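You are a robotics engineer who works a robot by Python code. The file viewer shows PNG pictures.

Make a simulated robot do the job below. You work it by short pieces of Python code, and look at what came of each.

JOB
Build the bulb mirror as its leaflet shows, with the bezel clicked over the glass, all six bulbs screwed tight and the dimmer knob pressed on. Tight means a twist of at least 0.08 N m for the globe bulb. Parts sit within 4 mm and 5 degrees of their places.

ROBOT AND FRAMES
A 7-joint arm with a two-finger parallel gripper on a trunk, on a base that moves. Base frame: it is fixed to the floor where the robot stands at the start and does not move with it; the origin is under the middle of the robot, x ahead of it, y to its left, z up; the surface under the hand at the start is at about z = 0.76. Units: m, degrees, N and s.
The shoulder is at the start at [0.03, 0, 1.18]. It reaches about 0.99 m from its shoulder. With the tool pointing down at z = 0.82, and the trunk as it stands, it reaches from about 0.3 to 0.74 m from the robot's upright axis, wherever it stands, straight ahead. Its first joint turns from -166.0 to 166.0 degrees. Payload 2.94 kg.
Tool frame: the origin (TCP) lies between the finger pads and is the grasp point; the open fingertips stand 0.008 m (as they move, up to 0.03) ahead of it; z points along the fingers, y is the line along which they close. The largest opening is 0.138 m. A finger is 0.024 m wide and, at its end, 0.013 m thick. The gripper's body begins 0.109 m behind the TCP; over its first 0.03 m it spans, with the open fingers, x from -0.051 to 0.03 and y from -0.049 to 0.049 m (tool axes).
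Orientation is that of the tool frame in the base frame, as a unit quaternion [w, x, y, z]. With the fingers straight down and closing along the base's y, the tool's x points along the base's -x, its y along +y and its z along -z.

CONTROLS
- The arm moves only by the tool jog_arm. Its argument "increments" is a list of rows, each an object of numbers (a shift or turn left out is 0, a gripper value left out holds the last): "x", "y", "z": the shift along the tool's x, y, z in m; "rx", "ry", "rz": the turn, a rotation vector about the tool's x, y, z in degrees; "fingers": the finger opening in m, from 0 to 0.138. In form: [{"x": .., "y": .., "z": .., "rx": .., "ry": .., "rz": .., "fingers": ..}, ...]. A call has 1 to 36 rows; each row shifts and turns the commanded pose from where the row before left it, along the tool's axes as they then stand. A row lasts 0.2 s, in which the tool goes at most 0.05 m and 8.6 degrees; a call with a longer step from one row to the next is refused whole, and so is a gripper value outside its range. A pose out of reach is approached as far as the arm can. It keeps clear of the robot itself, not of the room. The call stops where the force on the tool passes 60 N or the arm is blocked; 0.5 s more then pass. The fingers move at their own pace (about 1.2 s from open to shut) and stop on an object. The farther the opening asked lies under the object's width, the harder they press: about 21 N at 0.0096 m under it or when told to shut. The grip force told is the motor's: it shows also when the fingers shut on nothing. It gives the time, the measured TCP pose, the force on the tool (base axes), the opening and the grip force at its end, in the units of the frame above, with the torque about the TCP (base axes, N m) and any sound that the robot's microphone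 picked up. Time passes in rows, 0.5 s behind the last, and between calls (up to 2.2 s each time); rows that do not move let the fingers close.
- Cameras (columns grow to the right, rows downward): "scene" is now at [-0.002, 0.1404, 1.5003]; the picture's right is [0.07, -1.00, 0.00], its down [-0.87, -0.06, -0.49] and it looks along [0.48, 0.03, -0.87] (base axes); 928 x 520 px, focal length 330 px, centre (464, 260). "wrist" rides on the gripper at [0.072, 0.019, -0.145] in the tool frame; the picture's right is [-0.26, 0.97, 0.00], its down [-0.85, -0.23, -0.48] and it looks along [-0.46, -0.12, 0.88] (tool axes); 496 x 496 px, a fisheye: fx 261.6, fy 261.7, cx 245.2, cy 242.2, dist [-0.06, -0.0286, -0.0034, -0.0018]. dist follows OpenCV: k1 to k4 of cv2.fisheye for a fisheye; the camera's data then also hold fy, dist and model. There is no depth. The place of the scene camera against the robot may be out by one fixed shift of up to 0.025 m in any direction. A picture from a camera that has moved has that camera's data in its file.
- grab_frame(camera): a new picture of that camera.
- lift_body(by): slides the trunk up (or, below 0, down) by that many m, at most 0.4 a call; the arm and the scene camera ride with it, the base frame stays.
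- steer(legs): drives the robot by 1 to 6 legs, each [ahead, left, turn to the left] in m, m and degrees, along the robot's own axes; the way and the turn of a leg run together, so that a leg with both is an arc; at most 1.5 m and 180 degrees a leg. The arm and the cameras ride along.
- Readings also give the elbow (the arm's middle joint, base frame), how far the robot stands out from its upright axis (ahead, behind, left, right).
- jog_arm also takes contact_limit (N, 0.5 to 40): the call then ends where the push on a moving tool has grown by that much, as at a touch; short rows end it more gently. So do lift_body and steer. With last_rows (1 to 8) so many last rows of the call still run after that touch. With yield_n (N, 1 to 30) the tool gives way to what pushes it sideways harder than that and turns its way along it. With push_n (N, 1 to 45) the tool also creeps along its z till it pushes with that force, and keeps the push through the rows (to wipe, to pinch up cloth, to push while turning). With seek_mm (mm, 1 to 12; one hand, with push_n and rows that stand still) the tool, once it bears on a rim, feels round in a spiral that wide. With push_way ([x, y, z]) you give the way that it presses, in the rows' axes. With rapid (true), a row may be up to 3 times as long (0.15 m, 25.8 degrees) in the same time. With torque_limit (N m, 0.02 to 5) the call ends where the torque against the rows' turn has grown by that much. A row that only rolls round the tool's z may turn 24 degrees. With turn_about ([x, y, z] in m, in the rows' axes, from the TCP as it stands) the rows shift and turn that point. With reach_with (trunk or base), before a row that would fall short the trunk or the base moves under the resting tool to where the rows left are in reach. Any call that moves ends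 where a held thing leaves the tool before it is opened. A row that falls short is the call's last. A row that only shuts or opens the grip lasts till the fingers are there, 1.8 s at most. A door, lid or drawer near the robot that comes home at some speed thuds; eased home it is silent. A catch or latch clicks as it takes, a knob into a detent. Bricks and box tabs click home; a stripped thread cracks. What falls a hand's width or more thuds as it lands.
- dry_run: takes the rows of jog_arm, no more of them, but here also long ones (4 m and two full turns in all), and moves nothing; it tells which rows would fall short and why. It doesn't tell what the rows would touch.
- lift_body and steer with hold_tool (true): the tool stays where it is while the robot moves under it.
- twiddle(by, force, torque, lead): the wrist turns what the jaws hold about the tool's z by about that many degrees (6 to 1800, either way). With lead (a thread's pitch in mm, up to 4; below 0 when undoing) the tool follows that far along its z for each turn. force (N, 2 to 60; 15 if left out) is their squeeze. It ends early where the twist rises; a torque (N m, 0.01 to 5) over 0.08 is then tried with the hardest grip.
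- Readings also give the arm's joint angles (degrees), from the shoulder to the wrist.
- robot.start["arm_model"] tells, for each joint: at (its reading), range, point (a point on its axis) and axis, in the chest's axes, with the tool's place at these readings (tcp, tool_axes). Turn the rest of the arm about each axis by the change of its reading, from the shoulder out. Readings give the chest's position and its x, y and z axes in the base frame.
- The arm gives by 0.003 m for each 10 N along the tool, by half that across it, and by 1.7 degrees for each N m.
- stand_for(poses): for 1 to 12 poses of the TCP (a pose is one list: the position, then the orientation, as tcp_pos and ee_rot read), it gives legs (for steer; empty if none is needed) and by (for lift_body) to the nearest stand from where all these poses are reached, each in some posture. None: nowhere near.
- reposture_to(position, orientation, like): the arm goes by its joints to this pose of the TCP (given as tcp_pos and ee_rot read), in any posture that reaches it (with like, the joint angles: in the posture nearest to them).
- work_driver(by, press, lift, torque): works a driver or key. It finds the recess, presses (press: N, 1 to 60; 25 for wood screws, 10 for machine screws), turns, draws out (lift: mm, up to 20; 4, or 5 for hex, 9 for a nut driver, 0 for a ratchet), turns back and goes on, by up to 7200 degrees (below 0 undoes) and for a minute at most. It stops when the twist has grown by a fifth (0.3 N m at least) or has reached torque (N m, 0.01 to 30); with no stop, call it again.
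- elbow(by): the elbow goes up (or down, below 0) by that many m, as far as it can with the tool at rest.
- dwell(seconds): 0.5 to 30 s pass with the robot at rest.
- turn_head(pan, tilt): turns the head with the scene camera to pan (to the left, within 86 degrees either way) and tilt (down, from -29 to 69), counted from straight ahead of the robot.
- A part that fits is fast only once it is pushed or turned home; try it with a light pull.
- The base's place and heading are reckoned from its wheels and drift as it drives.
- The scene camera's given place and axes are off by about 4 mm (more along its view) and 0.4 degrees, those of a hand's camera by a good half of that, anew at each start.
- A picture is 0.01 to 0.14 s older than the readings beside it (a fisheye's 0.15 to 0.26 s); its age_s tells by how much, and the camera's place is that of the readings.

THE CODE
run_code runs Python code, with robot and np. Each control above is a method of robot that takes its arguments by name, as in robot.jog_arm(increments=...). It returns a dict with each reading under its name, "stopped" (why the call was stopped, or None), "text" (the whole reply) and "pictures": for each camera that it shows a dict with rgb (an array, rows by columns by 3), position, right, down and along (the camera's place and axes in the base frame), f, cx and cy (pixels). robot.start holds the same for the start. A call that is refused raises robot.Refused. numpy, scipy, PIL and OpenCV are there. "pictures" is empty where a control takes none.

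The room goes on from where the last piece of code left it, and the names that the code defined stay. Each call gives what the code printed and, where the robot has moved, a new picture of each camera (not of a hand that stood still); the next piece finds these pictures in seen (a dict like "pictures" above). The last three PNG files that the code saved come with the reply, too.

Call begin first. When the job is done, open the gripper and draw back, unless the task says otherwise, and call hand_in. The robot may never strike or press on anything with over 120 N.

Request:
begin()

```text
The code runs in /workdir/runs/start0.
time: 0.0
tcp_pos: [0.1498, 0.4346, 1.0378]
ee_rot: [0.0, 0.001, 1.0, 0.001]
force: [-0.3, 0.3, 0.1]
ft_torque: [-0.03, -0.01, 0.01]
grip_width: 0.1377
grasp_force: 0.0
joint angles: [-47.7, 23.7, 32.8, 108.8, -16.0, 52.0, 88.3]
elbow: [0.1286, 0.1393, 1.4985]
trunk travel left (down, up): [-0.4, 0.054]
robot x, y, heading: [0.001, -0.0005, 0.2]
stands out: [0.283, 0.283, 0.528, 0.283]
chest position: [0.0007, -0.0012, 1.1797]
chest axes: [[1.0, 0.0, 0.0], [0.0, 1.0, 0.0], [0.0, 0.0, 1.0]]
head pan, tilt: [4.0, 61.0]
at 0 s; pictures: scene, wrist
```

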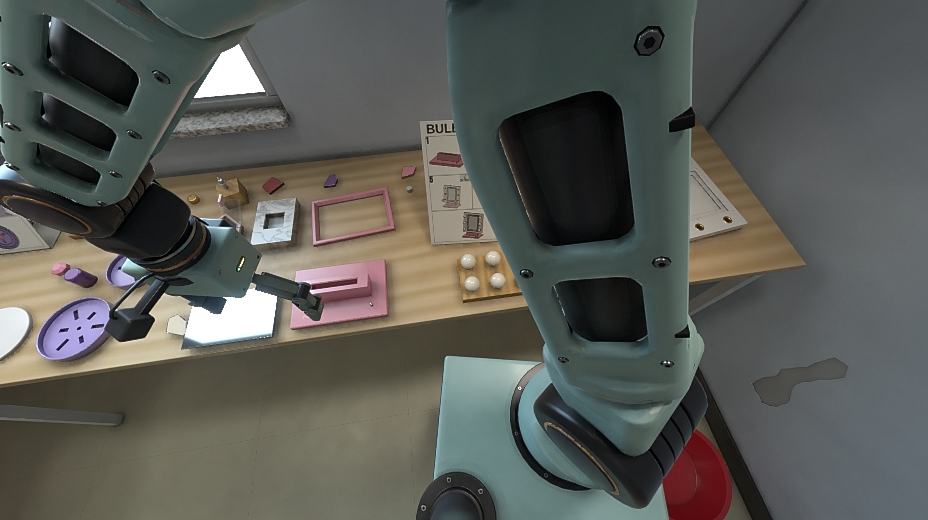

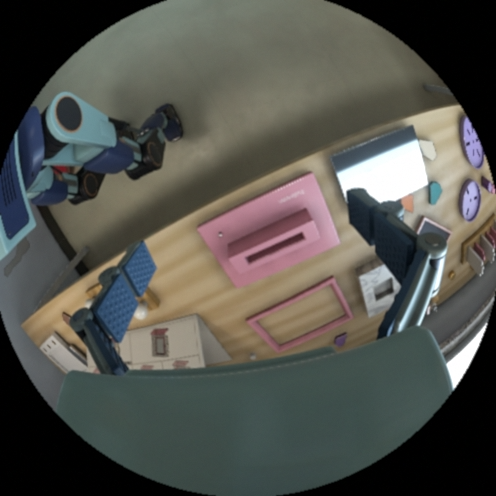

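```python
import json
from PIL import Image
s=robot.start
for k,v in s.items():
    if k=='pictures':
        for c,p in v.items():
            print(c,{kk:(vv if kk!='rgb' else vv.shape) for kk,vv in p.items()})
    else: print(k,':',v)
im=Image.fromarray(s['pictures']['scene']['rgb'])
im.crop((0,100,464,380)).resize((1392,840),Image.LANCZOS).save('a.png')
im.crop((400,100,830,340)).resize((1290,720),Image.LANCZOS).save('b.png')
Image.fromarray(s['pictures']['wrist']['rgb']).resize((1240,1240),Image.LANCZOS).save('c.png')
print([m for m in dir(robot) if not m.startswith('_')])
```

```text
stopped : None
text : time: 0.0
tcp_pos: [0.1498, 0.4346, 1.0378]
ee_rot: [0.0, 0.001, 1.0, 0.001]
force: [-0.3, 0.3, 0.1]
ft_torque: [-0.03, -0.01, 0.01]
grip_width: 0.1377
grasp_force: 0.0
joint angles: [-47.7, 23.7, 32.8, 108.8, -16.0, 52.0, 88.3]
elbow: [0.1286, 0.1393, 1.4985]
trunk travel left (down, up): [-0.4, 0.054]
robot x, y, heading: [0.001, -0.0005, 0.2]
stands out: [0.283, 0.283, 0.528, 0.283]
chest position: [0.0007, -0.0012, 1.1797]
chest axes: [[1.0, 0.0, 0.0], [0.0, 1.0, 0.0], [0.0, 0.0, 1.0]]
head pan, tilt: [4.0, 61.0]
time : 0.0
tcp_pos : [0.1498, 0.4346, 1.0378]
ee_rot : [0.0, 0.001, 1.0, 0.001]
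force : [-0.3, 0.3, 0.1]
ft_torque : [-0.03, -0.01, 0.01]
grip_width : 0.1377
grasp_force : 0.0
joint angles : [-47.7, 23.7, 32.8, 108.8, -16.0, 52.0, 88.3]
elbow : [0.1286, 0.1393, 1.4985]
trunk travel left (down, up) : [-0.4, 0.054]
robot x, y, heading : [0.001, -0.0005, 0.2]
stands out : [0.283, 0.283, 0.528, 0.283]
chest position : [0.0007, -0.0012, 1.1797]
chest axes : [[1.0, 0.0, 0.0], [0.0, 1.0, 0.0], [0.0, 0.0, 1.0]]
head pan, tilt : [4.0, 61.0]
scene {'position': array([-0.002 ,  0.1404,  1.5003]), 'right': array([ 0.0691, -0.9976,  0.    ]), 'down': array([-0.8724, -0.0604, -0.4851]), 'along': array([ 0.4839,  0.0335, -0.8745]), 'f': 330.1, 'cx': 464.0, 'cy': 260.0, 'age_s': 0.023, 'rgb': (520, 928, 3)}
wrist {'position': array([0.0788, 0.4537, 1.181 ]), 'right': array([2.634e-01, 9.647e-01, 7.000e-04]), 'down': array([ 0.8483, -0.2319,  0.4761]), 'along': array([ 0.4595, -0.1248, -0.8794]), 'f': 261.6, 'cx': 245.2, 'cy': 242.2, 'fy': 261.7, 'dist': array([-0.06  , -0.0286, -0.0034, -0.0018]), 'model': 'fisheye', 'age_s': 0.225, 'rgb': (496, 496, 3)}
arm_model : {'at': [-47.69, 23.71, 32.8, 108.81, -16.05, 52.03, 88.27], 'range': [[-164.0, 164.0], [-84.0, 118.0], [-147.0, 147.0], [2.0, 147.0], [-164.0, 164.0], [-115.0, 115.0], [-172.0, 172.0]], 'point': [[0.03, 0.0, -0.14], [0.03, 0.0, 0.0], [0.0592, 0.0321, 0.0989], [0.1315, 0.139, 0.318], [0.1442, 0.2472, 0.2751], [0.1499, 0.4348, 0.1286], [0.1499, 0.4347, 0.0586]], 'axis': [[0.0, 0.0, -1.0], [-0.7395, 0.6731, 0.0], [0.2707, 0.2974, 0.9156], [-0.9555, 0.1989, 0.2179], [0.0238, 0.788, -0.6152], [-0.9995, 0.0302, 0.0], [0.0, 0.0, -1.0]], 'slides': [False, False, False, False, False, False, False], 'tcp': [0.1499, 0.4347, -0.1434], 'tool_axes': [[-1.0, 0.0, 0.0], [0.0, 1.0, 0.0], [0.0, 0.0, -1.0]]}
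['Refused', 'start']
at 0 s; pictures: a.png, b.png, c.png
```

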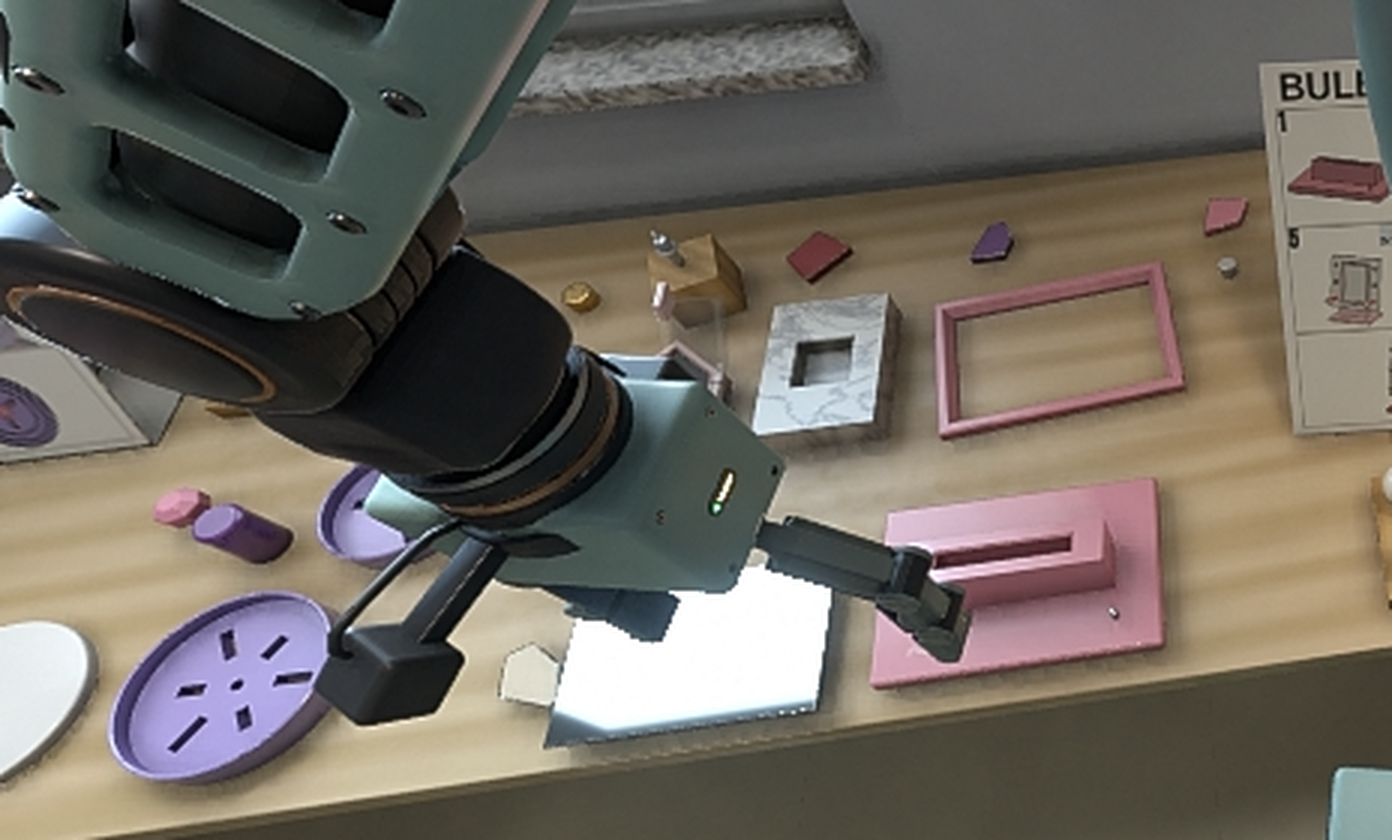

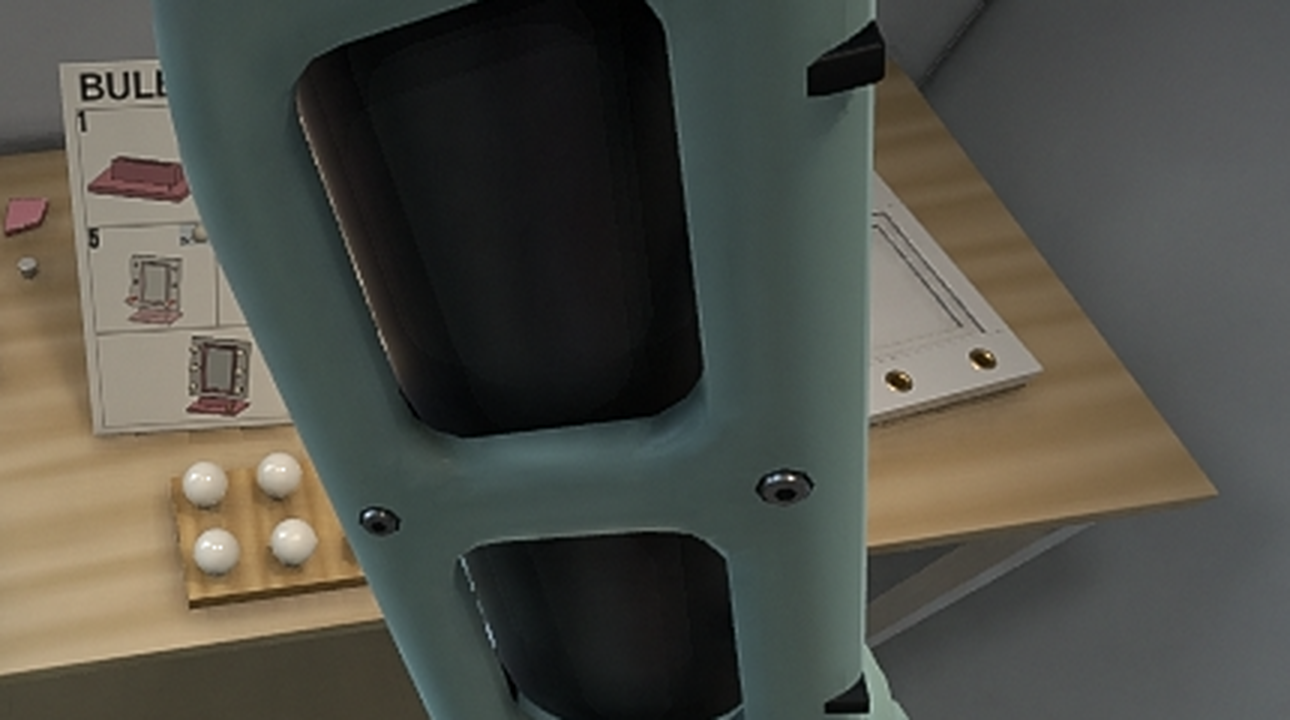

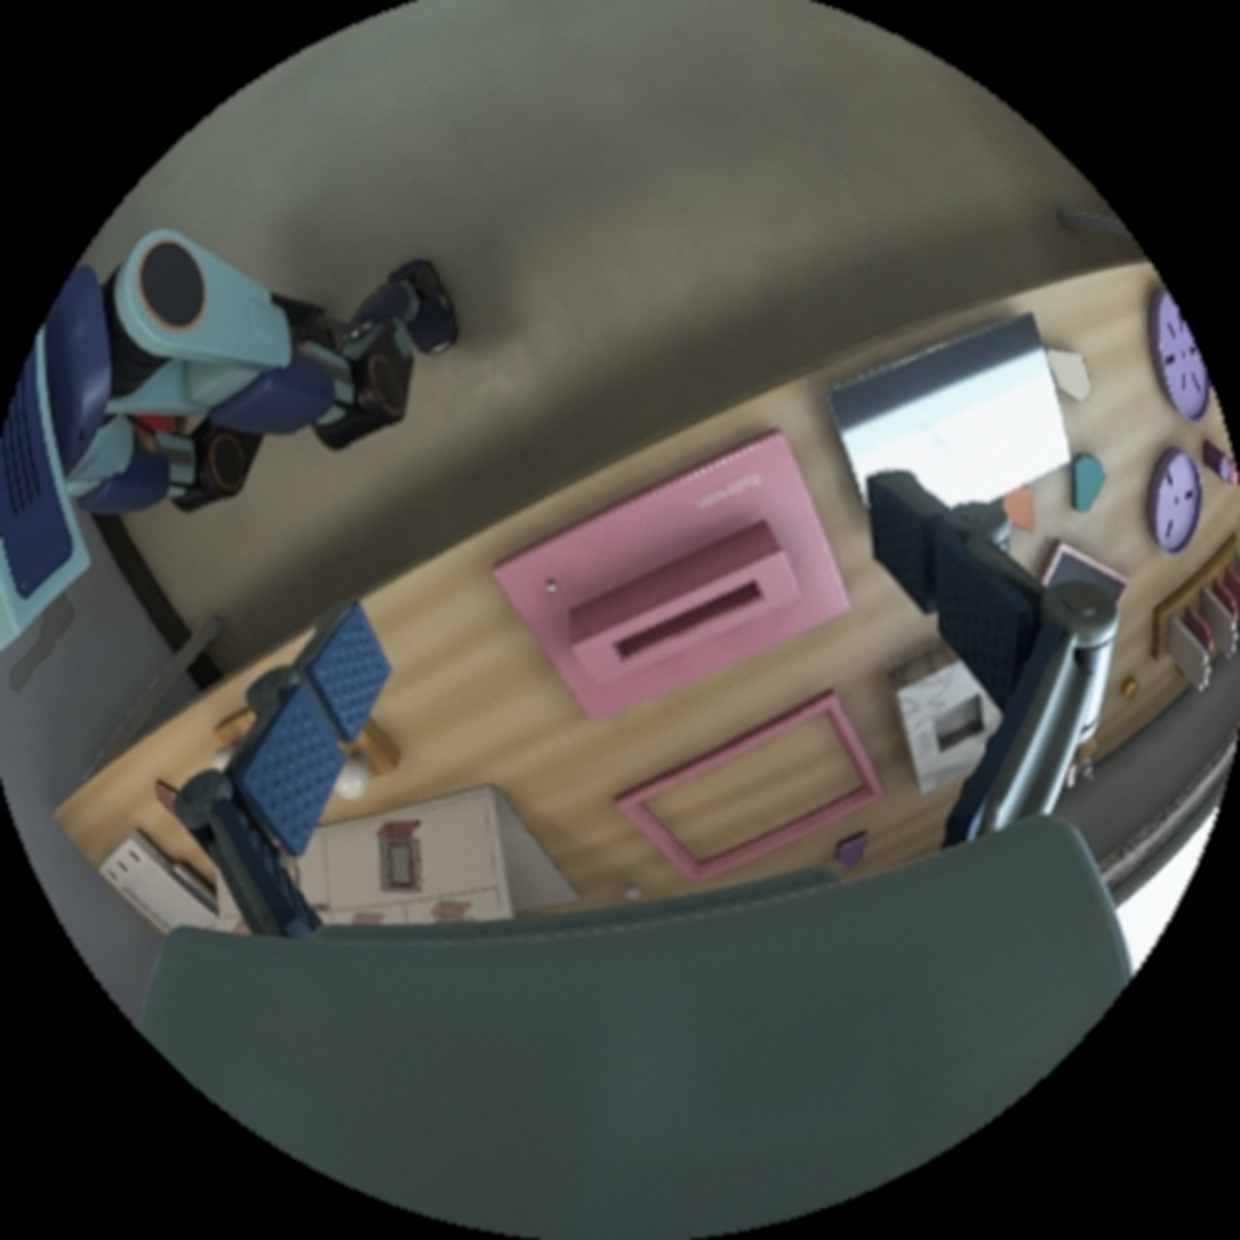

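```python
import cv2, os, pickle
from scipy.spatial.transform import Rotation as Rot
from PIL import Image, ImageDraw
np.set_printoptions(precision=4,suppress=True,linewidth=160)
def q2R(q): return Rot.from_quat([q[1],q[2],q[3],q[0]]).as_matrix()
def R2q(R):
    q=Rot.from_matrix(R).as_quat(); return [float(q[3]),float(q[0]),float(q[1]),float(q[2])]
def camR(p): return np.stack([p['right'],p['down'],p['along']],1)
def ray(p,u,v):
    if p.get('model')=='fisheye':
        x=(u-p['cx'])/p['f']; y=(v-p['cy'])/p['fy']; td=np.hypot(x,y); k=p['dist']; t=td
        for i in range(30):
            f=t*(1+k[0]*t**2+k[1]*t**4+k[2]*t**6+k[3]*t**8)-td
            df=1+3*k[0]*t**2+5*k[1]*t**4+7*k[2]*t**6+9*k[3]*t**8
            t-=f/df
        d=np.array([np.sin(t)*x/max(td,1e-9),np.sin(t)*y/max(td,1e-9),np.cos(t)])
    else:
        d=np.array([(u-p['cx'])/p['f'],(v-p['cy'])/p['f'],1.0]); d/=np.linalg.norm(d)
    return camR(p)@d
def onz(p,u,v,z=0.76):
    d=ray(p,u,v); o=np.array(p['position']); return o+d*(z-o[2])/d[2]
def onplane(p,u,v,p0,n):
    d=ray(p,u,v); o=np.array(p['position']); return o+d*((np.array(p0)-o)@n)/(d@n)
def proj(p,X):
    X=np.asarray(X,float); c=(X-np.array(p['position']))@camR(p)
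    if p.get('model')=='fisheye':
        r=np.hypot(c[...,0],c[...,1]); t=np.arctan2(r,c[...,2]); k=p['dist']
        td=t*(1+k[0]*t**2+k[1]*t**4+k[2]*t**6+k[3]*t**8)
        td=np.where(t>1.45,10,td)
        return np.stack([p['cx']+p['f']*td*c[...,0]/np.maximum(r,1e-9),p['cy']+p['fy']*td*c[...,1]/np.maximum(r,1e-9)],-1)
    return np.stack([p['cx']+p['f']*c[...,0]/c[...,2],p['cy']+p['f']*c[...,1]/c[...,2]],-1)
def tri(obs):
    A=np.zeros((3,3));b=np.zeros(3)
    for p,u,v in obs:
        d=ray(p,u,v); M=np.eye(3)-np.outer(d,d); A+=M; b+=M@np.array(p['position'])
    X=np.linalg.solve(A,b)
    return X,[np.round(proj(p,X)-[u,v],1).tolist() for p,u,v in obs]
def crop(p,box,s,name,grid=0):
    im=Image.fromarray(p['rgb']).crop(box); im=im.resize((int(im.width*s),int(im.height*s)),Image.BICUBIC)
    if grid:
        d=ImageDraw.Draw(im)
        for u in range((box[0]//grid+1)*grid,box[2],grid):
            x=(u-box[0]+.5)*s; d.line([x,0,x,8],fill=(255,255,0)); d.text((x+2,8),str(u),fill=(255,255,0))
        for v in range((box[1]//grid+1)*grid,box[3],grid):
            y=(v-box[1]+.5)*s; d.line([0,y,8,y],fill=(255,255,0)); d.text((10,y-5),str(v),fill=(255,255,0))
    im.save(name); return im
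S0=robot.start['pictures']['scene']; W0=robot.start['pictures']['wrist']
for n,(u,v) in dict(edgeL=(0,386),edgeR=(805,264),backL=(160,179),backR=(697,122),baseFL=(290,329),baseFR=(388,316),baseBR=(385,260),baseBL=(296,271),
   bez1=(312,202),bez2=(388,187),bez3=(395,229),bez4=(313,246),gl1=(181,349),gl2=(272,337),knob=(409,189),leafL=(431,244),tray=(463,302),pan1=(747,223),bulb=(468,261)).items():
    print(n,onz(S0,u,v))
```

```text
edgeL [0.0356 1.1273 0.76  ]
edgeR [ 0.456  -0.6986  0.76  ]
backL [0.6196 1.088  0.76  ]
backR [ 0.987  -0.5709  0.76  ]
baseFL [0.1991 0.5551 0.76  ]
baseFR [0.2456 0.3361 0.76  ]
baseBR [0.3936 0.3709 0.76  ]
baseBL [0.3468 0.5886 0.76  ]
bez1 [0.5658 0.6126 0.76  ]
bez2 [0.6357 0.4072 0.76  ]
bez3 [0.4904 0.3616 0.76  ]
bez4 [0.4222 0.5673 0.76  ]
gl1 [0.1375 0.7829 0.76  ]
gl2 [0.1781 0.5899 0.76  ]
knob [0.6324 0.3449 0.76  ]
leafL [0.4497 0.2588 0.76  ]
tray [0.2927 0.1632 0.76  ]
pan1 [ 0.5765 -0.5953  0.76  ]
bulb [0.4054 0.1583 0.76  ]
at 0 s; pictures: none, as the robot has not moved
```

```python
ST={'r':robot.start}
LOG=[]
def upd(r,quiet=False):
    ST['r']=r
    if r.get('pictures'): 
        for k,v in r['pictures'].items(): ST[k]=v
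    if not quiet: show(r)
    return r
def show(r=None):
    r=r or ST['r']
    known={'time','tcp_pos','ee_rot','force','ft_torque','grip_width','grasp_force','joint angles','elbow','trunk travel left (down, up)','robot x, y, heading','stands out','chest position','chest axes','head pan, tilt','pictures','text','stopped','arm_model'}
    print('t',r.get('time'),'pos',r.get('tcp_pos'),'q',r.get('ee_rot'),'F',r.get('force'),'T',r.get('ft_torque'),'w',r.get('grip_width'),'gf',r.get('grasp_force'),'J',r.get('joint angles'),'STOP:' if r.get('stopped') else '',r.get('stopped') or '')
    ex=[l for l in r['text'].split('\n') if l.split(':')[0] not in known]
    if ex: print('   ',' | '.join(ex))
def P(): return np.array(ST['r']['tcp_pos'],float)
def RR(): return q2R(ST['r']['ee_rot'])
def rows_to(p0,R0,p1,R1,step=0.03,astep=6.0,fingers=None,n=None):
    p0=np.array(p0,float);p1=np.array(p1,float)
    rv=Rot.from_matrix(R0.T@R1).as_rotvec()
    if n is None: n=int(max(1,np.ceil(np.linalg.norm(p1-p0)/step),np.ceil(np.degrees(np.linalg.norm(rv))/astep)))
    rows=[];R=R0.copy();dR=Rot.from_rotvec(rv/n).as_matrix()
    for i in range(n):
        d=R.T@((p1-p0)/n); a=np.degrees(rv/n)
        row=dict(x=float(d[0]),y=float(d[1]),z=float(d[2]),rx=float(a[0]),ry=float(a[1]),rz=float(a[2]))
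        if fingers is not None: row['fingers']=float(fingers)
        rows.append(row);R=R@dR
    return rows
r=robot.elbow(by=-0.15); upd(r); print(r['text'])
```

```text
t 2.1 pos [0.1499, 0.4346, 1.0379] q [0.0, 0.001, 1.0, 0.002] F [-0.9, 0.4, -0.2] T [0.02, 0.01, -0.01] w 0.1377 gf 0.1 J [-17.9, 61.3, 89.0, 108.9, -62.9, 80.2, 124.2]  
time: 2.1
tcp_pos: [0.1499, 0.4346, 1.0379]
ee_rot: [0.0, 0.001, 1.0, 0.002]
force: [-0.9, 0.4, -0.2]
ft_torque: [0.02, 0.01, -0.01]
grip_width: 0.1377
grasp_force: 0.1
joint angles: [-17.9, 61.3, 89.0, 108.9, -62.9, 80.2, 124.2]
elbow: [0.3222, 0.1282, 1.354]
trunk travel left (down, up): [-0.4, 0.054]
robot x, y, heading: [0.001, -0.0005, 0.2]
stands out: [0.397, 0.283, 0.528, 0.283]
chest position: [0.0005, -0.0013, 1.18]
chest axes: [[1.0, 0.0, 0.0002], [0.0, 1.0, 0.0001], [-0.0002, -0.0001, 1.0]]
head pan, tilt: [4.0, 61.0]
at 2 s; pictures: scene, wrist
```

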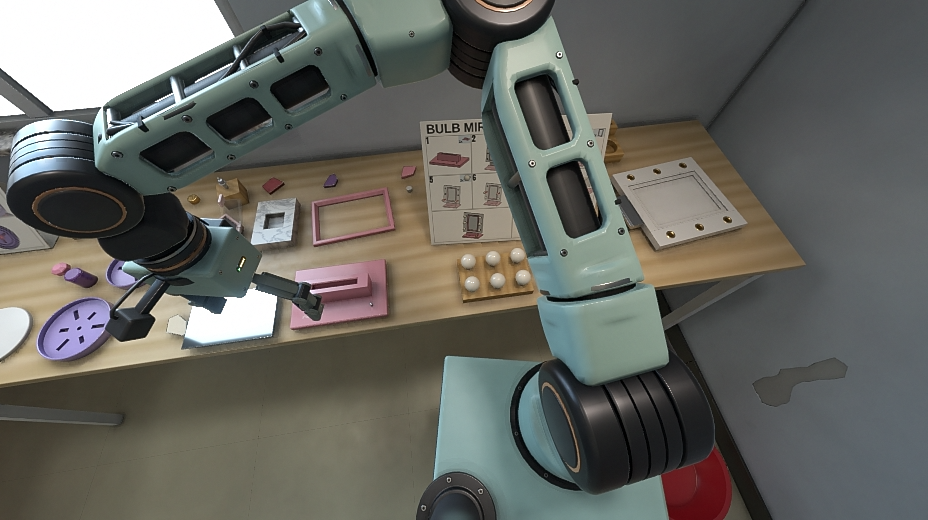

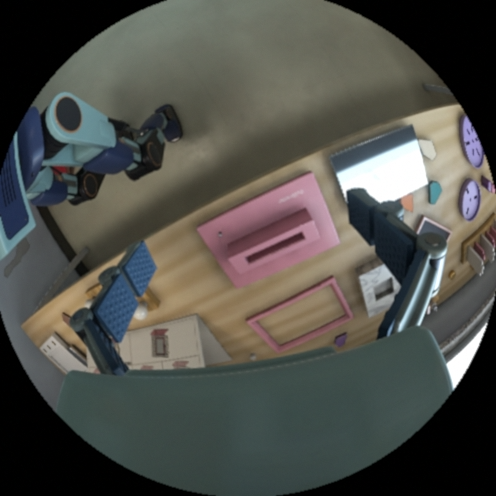

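```python
TH=np.radians(13.0)
EX=np.array([np.cos(TH),np.sin(TH),0]);EY=np.array([-np.sin(TH),np.cos(TH),0]);EZ=np.array([0,0,1.])
def T2B(a,b,z): return a*EX+b*EY+z*EZ
def B2T(p): p=np.array(p); return np.array([p@EX,p@EY,p[2]])
def mkR(z,x):
    z=np.array(z,float);z/=np.linalg.norm(z);x=np.array(x,float);x=x-z*(x@z);x/=np.linalg.norm(x)
    return np.stack([x,np.cross(z,x),z],1)
def pitchR(pitch,yaw=0,top=True):
    # pitch: degrees below horizontal, yaw relative to table normal; top: camera on top/forward
    f=EX*np.cos(np.radians(yaw))+EY*np.sin(np.radians(yaw))
    z=f*np.cos(np.radians(pitch))-EZ*np.sin(np.radians(pitch)); x=f*np.sin(np.radians(pitch))+EZ*np.cos(np.radians(pitch))
    return mkR(z,x if top else -x)
S1=seen['scene']
for z in (0.76,0.9,0.95,1.0,1.05): print(z,B2T(onz(S1,420,122,z)),B2T(onz(S1,612,113,z)))
print(B2T(onz(S1,431,244)))
print(tri([(S0,431,244),(W0,197,314)]))
for n,(u,v) in dict(a=(612,175),b=(692,157),c=(747,223),d=(656,249)).items(): print(n,B2T(onz(S1,u,v,0.79)))
crop(S1,(590,130,780,270),7,'a.png',20)
crop(S1,(410,100,630,310),5,'b.png',20)
for R in (pitchR(35),pitchR(90,0,False),pitchR(35,0,False)):
  d=robot.dry_run(increments=rows_to(P(),RR(),T2B(0.36,0.0,1.12),R,0.05,8.5)); print(d['text'])
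```

```text
0.76 [0.9792 0.1351 0.76  ] [ 0.922  -0.5153  0.76  ]
0.9 [0.7996 0.1356 0.9   ] [ 0.7532 -0.3919  0.9   ]
0.95 [0.7355 0.1357 0.95  ] [ 0.693  -0.3479  0.95  ]
1.0 [0.6714 0.1358 1.    ] [ 0.6327 -0.3038  1.    ]
1.05 [0.6073 0.136  1.05  ] [ 0.5725 -0.2598  1.05  ]
[0.4967 0.1511 0.76  ]
(array([0.4302, 0.2532, 0.7857]), [[0.4, 1.3], [0.9, 1.4]])
a [ 0.6279 -0.3883  0.79  ]
b [ 0.6587 -0.6501  0.79  ]
c [ 0.4119 -0.6757  0.79  ]
d [ 0.3744 -0.4052  0.79  ]
would fall short: row 8, 9, 10, 11, 12, 13, 14, 15, 17, 19, 20 (row 8: joint 4, 7 at its end (1 is at the shoulder); short by 0.01 m and 4.0 degrees; the last pose is in reach with the trunk moved by -0.15 m; with reach_with the robot looks for a place from which the rows are in reach)
every row is in reach
would fall short: row 6, 7, 8, 9 (row 6: joint 4 at its end (1 is at the shoulder); short by 0.039 m and 5.0 degrees; the last pose is in reach with the trunk moved by -0.15 m; with reach_with the robot looks for a place from which the rows are in reach)
at 2 s; pictures: scene, wrist, a.png, b.png
```

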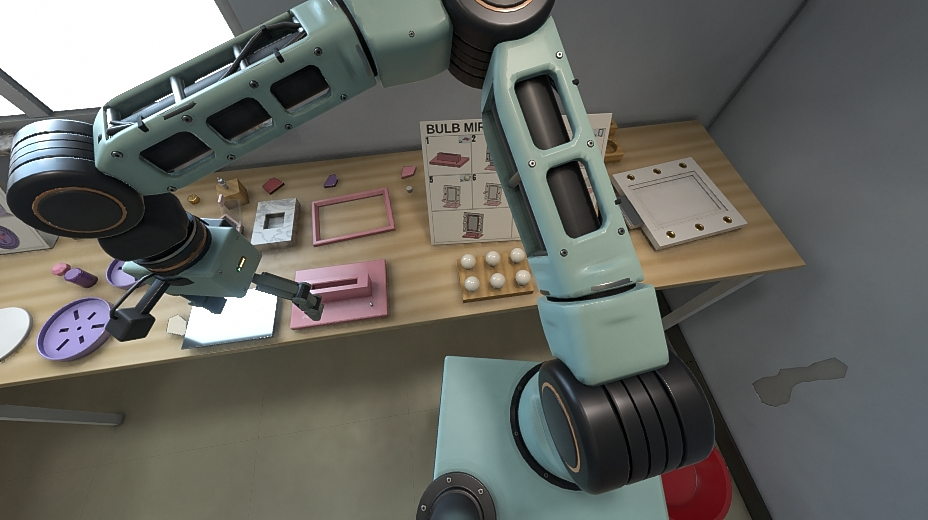

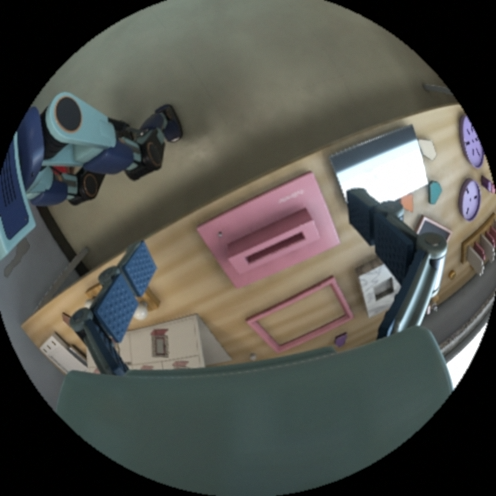

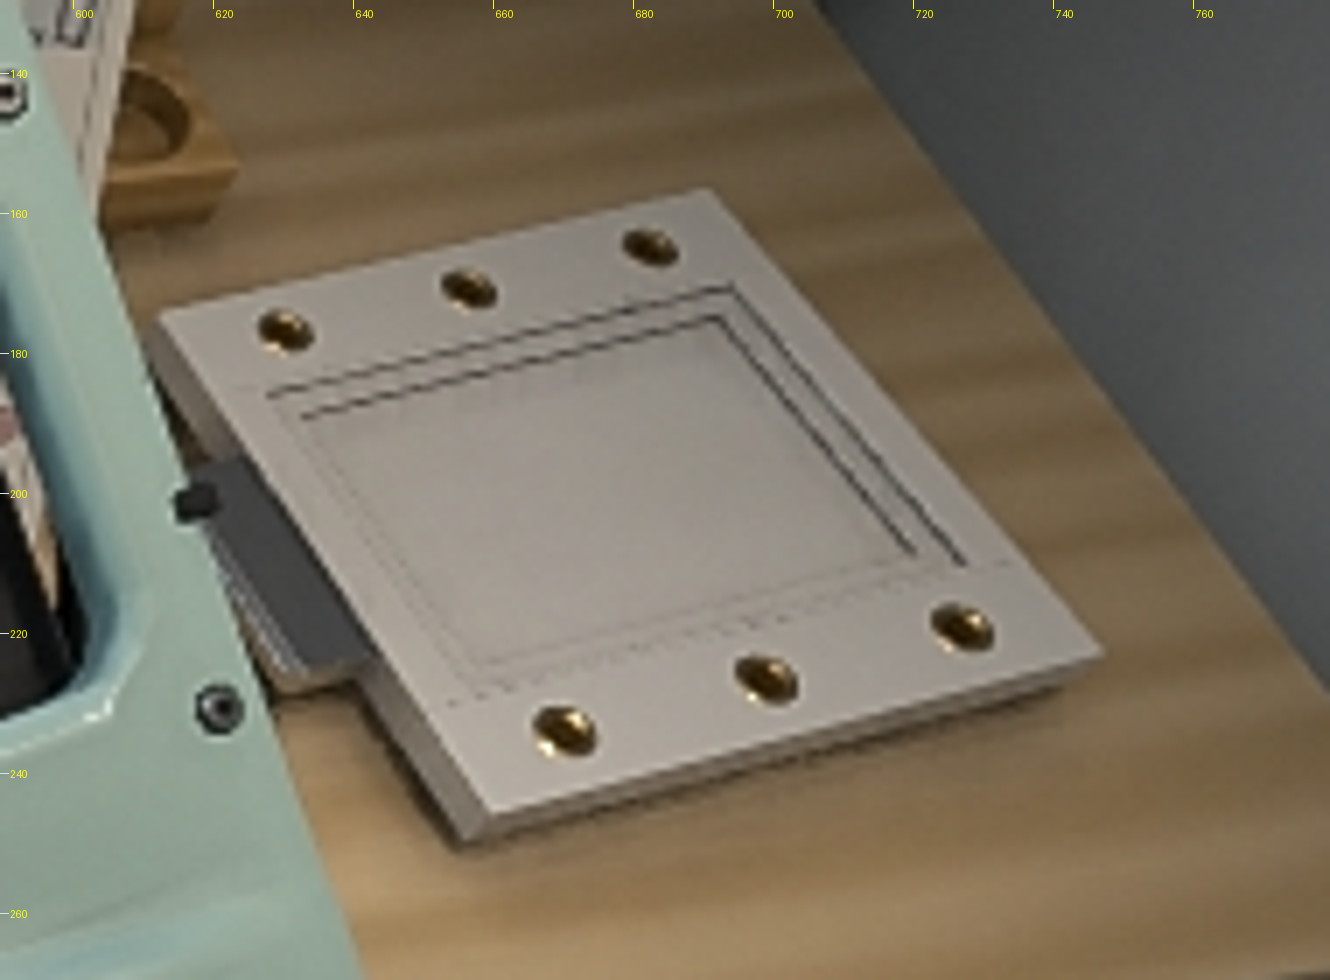

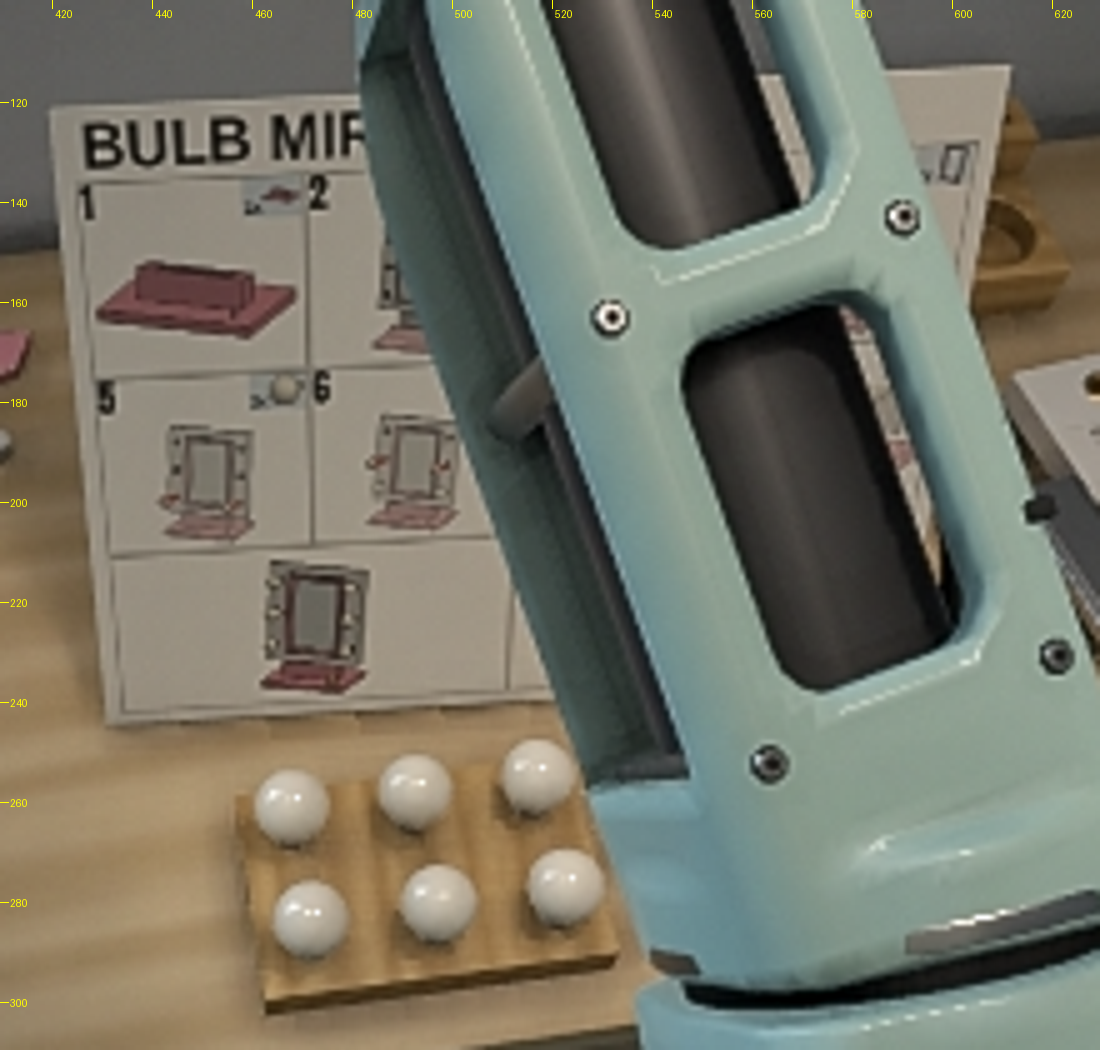

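```python
AM=robot.start['arm_model']
AT=np.array(AM['at']);PT=np.array(AM['point']);AX=np.array(AM['axis']);AX/=np.linalg.norm(AX,axis=1)[:,None];RG=np.array(AM['range'])
def chest(r=None):
    r=r or ST['r']; return np.array(r['chest position']),np.array(r['chest axes']).T
def fk(q,ch=None,allp=False):
    R=np.eye(3);t=np.zeros(3);pts=[];axs=[]
    for i in range(7):
        pts.append(R@PT[i]+t);axs.append(R@AX[i])
        Ri=Rot.from_rotvec(AX[i]*np.radians(q[i]-AT[i])).as_matrix()
        t=R@(PT[i]-Ri@PT[i])+t;R=R@Ri
    p=R@np.array(AM['tcp'])+t;Rt=R@np.array(AM['tool_axes']).T
    cp,cR=ch or chest()
    if allp: return cp+cR@p,cR@Rt,cp+np.array(pts)@cR.T,np.array(axs)@cR.T
    return cp+cR@p,cR@Rt
def ik(p,R,q0,ch=None,it=120,margin=3):
    q=np.array(q0,float)
    for i in range(it):
        pp,Rp,pts,axs=fk(q,ch,True)
        e=np.r_[p-pp,0.3*Rot.from_matrix(R@Rp.T).as_rotvec()]
        if np.linalg.norm(e)<2e-4: break
        J=np.vstack([np.cross(axs,pp-pts).T,0.3*axs.T])
        for k in range(3):
            dq=J.T@np.linalg.solve(J@J.T+1e-3*np.eye(6),e)
            bad=((q>=RG[:,1]-margin)&(dq>0))|((q<=RG[:,0]+margin)&(dq<0))
            if not bad.any(): break
            J[:,bad]=0
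        dq=np.degrees(dq);dq*=min(1,15/max(1e-9,np.abs(dq).max()))
        q=np.clip(q+dq,RG[:,0]+margin,RG[:,1]-margin)
    return q,np.linalg.norm(e)
def JQ(): return np.array(ST['r']['joint angles'],float)
def iks(p,R,n=30,ch=None,seed=0):
    rng=np.random.default_rng(seed);out=[]
    for i in range(n):
        q,e=ik(p,R,JQ() if i==0 else rng.uniform(RG[:,0]*0.8,RG[:,1]*0.8),ch,60)
        if e<1e-3:
            _,_,pts,_=fk(q,ch,True); out.append((np.minimum(q-RG[:,0],RG[:,1]-q).min(),q.round(0),pts[3].round(2)))
    return sorted(out,key=lambda a:-a[0])
print(fk(JQ()),P())
print(fk(np.zeros(7),allp=True))
for pit,top,p in ((55,False,(0.50,-0.05,1.08)),(45,True,(0.46,-0.05,0.98)),(60,False,(0.48,0.0,1.03))):
    print(pit,top)
    for o in iks(T2B(*p),pitchR(pit,0,top),12)[:5]: print(o)
```

```text
(array([0.1508, 0.4332, 1.0363]), array([[-1.    ,  0.0002,  0.0004],
       [ 0.0002,  1.    ,  0.0004],
       [-0.0004,  0.0004, -1.    ]])) [0.1499 0.4346 1.0379]
(array([ 0.0305, -0.0015,  2.162 ]), array([[ 1.    , -0.0003, -0.0001],
       [ 0.0003,  1.    , -0.0002],
       [ 0.0001,  0.0002,  1.    ]]), array([[ 0.0305, -0.0013,  1.04  ],
       [ 0.0305, -0.0013,  1.18  ],
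       [ 0.0304, -0.0013,  1.288 ],
       [ 0.0647, -0.0014,  1.54  ],
       [ 0.0304, -0.0014,  1.6519],
       [ 0.0304, -0.0015,  1.89  ],
       [ 0.0305, -0.0015,  1.96  ]]), array([[ 0.0002,  0.0001, -1.    ],
       [-0.    ,  1.    ,  0.0001],
       [-0.0002, -0.0001,  1.    ],
       [-0.0002,  1.    ,  0.0001],
       [-0.0001, -0.0002,  1.    ],
       [-0.0003,  1.    ,  0.0002],
       [-0.0001, -0.0002,  1.    ]]))
55 False
(np.float64(12.985649384528529), array([  9.,   3.,  15., 134.,  23.,   9., -29.]), array([ 0.09, -0.  ,  1.54]))
(np.float64(12.984490372833505), array([  3.,   3.,   8., 134.,  26.,   9., -32.]), array([0.09, 0.  , 1.54]))
(np.float64(12.984361855445144), array([  7.,   3.,  13., 134.,  24.,   9., -30.]), array([ 0.09, -0.  ,  1.54]))
(np.float64(12.950707892700649), array([ 52.,   6.,  60., 134., -11.,   8.,   3.]), array([ 0.09, -0.03,  1.54]))
(np.float64(12.948823589345722), array([ 30.,   4.,  36., 134.,  13.,   8., -20.]), array([ 0.09, -0.01,  1.54]))
45 True
60 False
(np.float64(10.398351476373932), array([ 23.,  10.,  39., 137., -54.,   9.,  54.]), array([ 0.12, -0.02,  1.53]))
(np.float64(10.398264274287158), array([-11.,   8.,   4., 137., -13.,   5.,  14.]), array([0.11, 0.02, 1.53]))
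(np.float64(10.398221769534132), array([ -4.,   8.,  11., 137., -24.,   6.,  25.]), array([0.11, 0.01, 1.53]))
(np.float64(10.389974146605795), array([-18.,   8.,  -4., 137.,  -2.,   5.,   4.]), array([0.11, 0.02, 1.53]))
(np.float64(10.371957365214882), array([  1.,   8.,  16., 137., -31.,   6.,  32.]), array([0.12, 0.01, 1.53]))
at 2 s; pictures: none, as the robot has not moved
```

```python
def jog(rows,quiet=False,**kw):
    r=None
    for i in range(0,len(rows),36):
        r=robot.jog_arm(increments=rows[i:i+36],**kw); upd(r,True)
        if r['stopped']: break
    if not quiet: show(r)
    return r
def path_rows(wps,step=0.03,astep=6,fingers=None):
    p,R=P(),RR();rows=[]
    for w in wps:
        p1=np.array(w[0],float);R1=R if len(w)<2 or w[1] is None else w[1]
        rows+=rows_to(p,R,p1,R1,step,astep,fingers);p,R=p1,R1
    return rows
def go(p,R=None,step=0.03,astep=6,fingers=None,quiet=False,check=True,**kw): return gow([(p,R)],step,astep,fingers,quiet,check,**kw)
def gow(wps,step=0.03,astep=6,fingers=None,quiet=False,check=True,**kw):
    rows=path_rows(wps,step,astep,fingers)
    if check:
        d=robot.dry_run(increments=rows if len(rows)<=36 else path_rows(wps,0.1,20,fingers))
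        if 'every row is in reach' not in d['text']:
            print('DRY:',d['text']); raise RuntimeError('not in reach')
    r=jog(rows,quiet,**kw)
    if not quiet:
        w=wps[-1]; print('   T',B2T(P()),'err mm',((P()-w[0])*1000).round(1), '' if len(w)<2 or w[1] is None else np.degrees(Rot.from_matrix(RR()@w[1].T).as_rotvec()).round(2))
    return r
def grab(c):
    r=robot.grab_frame(camera=c); ST[c]=r['pictures'][c]; return ST[c]
def rect(p,look,up,f,size,name=None):
    # pinhole re-view from the camera's place, looking at point look
    z=np.array(look)-p['position'];z/=np.linalg.norm(z);x=np.cross(z,up);x/=np.linalg.norm(x);y=np.cross(z,x)
    W,H=size;u,v=np.meshgrid(np.arange(W)-W/2,np.arange(H)-H/2)
    X=p['position']+(u[...,None]*x+v[...,None]*y)/f+z
    m=proj(p,X).astype(np.float32)
    im=cv2.remap(p['rgb'],m[...,0],m[...,1],cv2.INTER_CUBIC)
    if name: Image.fromarray(im).save(name)
    return dict(rgb=im,position=p['position'],right=x,down=y,along=z,f=f,cx=W/2,cy=H/2)
gow([(T2B(0.42,0.2,1.12),pitchR(75,0,False)),(T2B(0.50,-0.07,1.05),pitchR(55,0,False))])
W=grab('wrist'); rect(W,T2B(0.58,-0.07,0.88),EZ,800,(1300,1000),'a.png')
```

```text
t 6.6 pos [0.5028, 0.0439, 1.05] q [0.299, -0.11, 0.947, 0.033] F [0.0, 0.0, 0.1] T [-0.01, -0.04, -0.02] w 0.1377 gf 0.1 J [66.3, 78.2, 102.6, 135.1, -103.3, 72.3, 61.8]  
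    joints allow a turn about the tool's z of: [120.0, -240.0]
   T [ 0.4998 -0.0703  1.05  ] err mm [-0.1 -0.4  0. ] [-0.18 -0.07  0.19]
at 7 s; pictures: scene, wrist, a.png
```

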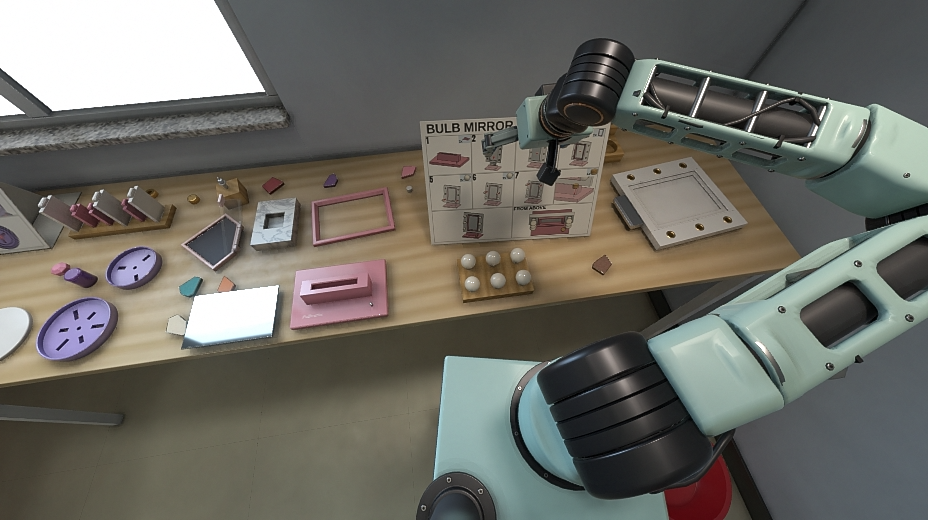

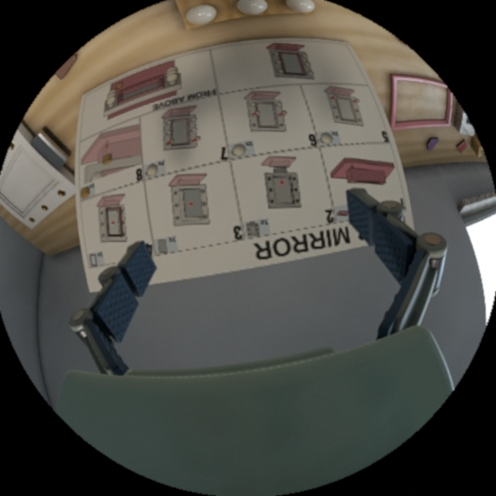

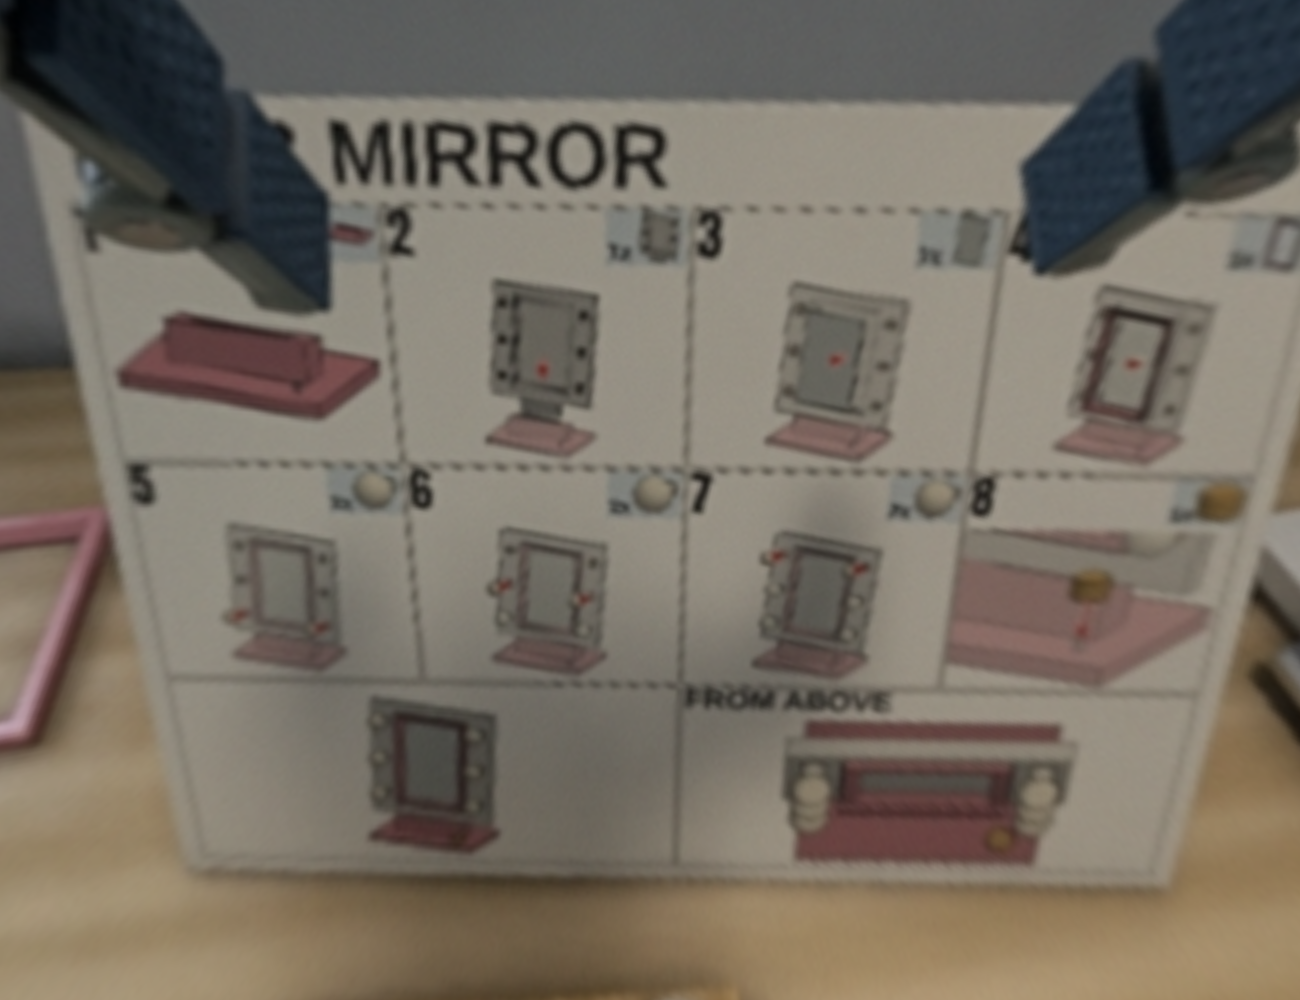

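```python
S2=seen['scene']; W1=W
crop(S2,(130,160,430,360),4.5,'a.png',20)
print(ST['r']['elbow'])
go(T2B(0.535,-0.12,0.96),pitchR(57,0,False))
W2=grab('wrist'); rect(W2,T2B(0.58,-0.12,0.885),EZ,700,(1400,1100),'b.png')
go(T2B(0.535,0.02,0.96),pitchR(57,0,False))
W3=grab('wrist'); rect(W3,T2B(0.58,0.02,0.885),EZ,700,(1400,1100),'c.png')
```

```text
[0.2029, -0.3081, 1.2621]
t 7.8 pos [0.5485, 0.0044, 0.96] q [0.28, -0.108, 0.953, 0.034] F [0.1, -0.8, 0.5] T [0.0, 0.0, 0.02] w 0.1377 gf 0.1 J [66.8, 85.4, 89.3, 127.4, -112.6, 65.3, 54.0]  
    joints allow a turn about the tool's z of: [130.0, -310.0]
   T [ 0.5354 -0.1191  0.96  ] err mm [0.2 1.  0. ] [0.19 0.28 0.  ]
t 9.3 pos [0.5162, 0.1412, 0.9591] q [0.285, -0.108, 0.952, 0.028] F [0.3, -0.8, -0.5] T [-0.04, -0.01, -0.01] w 0.1377 gf 0.1 J [46.2, 84.2, 89.1, 130.9, -118.7, 76.7, 76.8]  
    joints allow a turn about the tool's z of: [110.0, -340.0]
   T [0.5347 0.0215 0.9591] err mm [-0.6  1.4 -0.9] [-0.4  -0.38 -0.2 ]
at 9 s; pictures: scene, wrist, a.png, b.png, c.png
```

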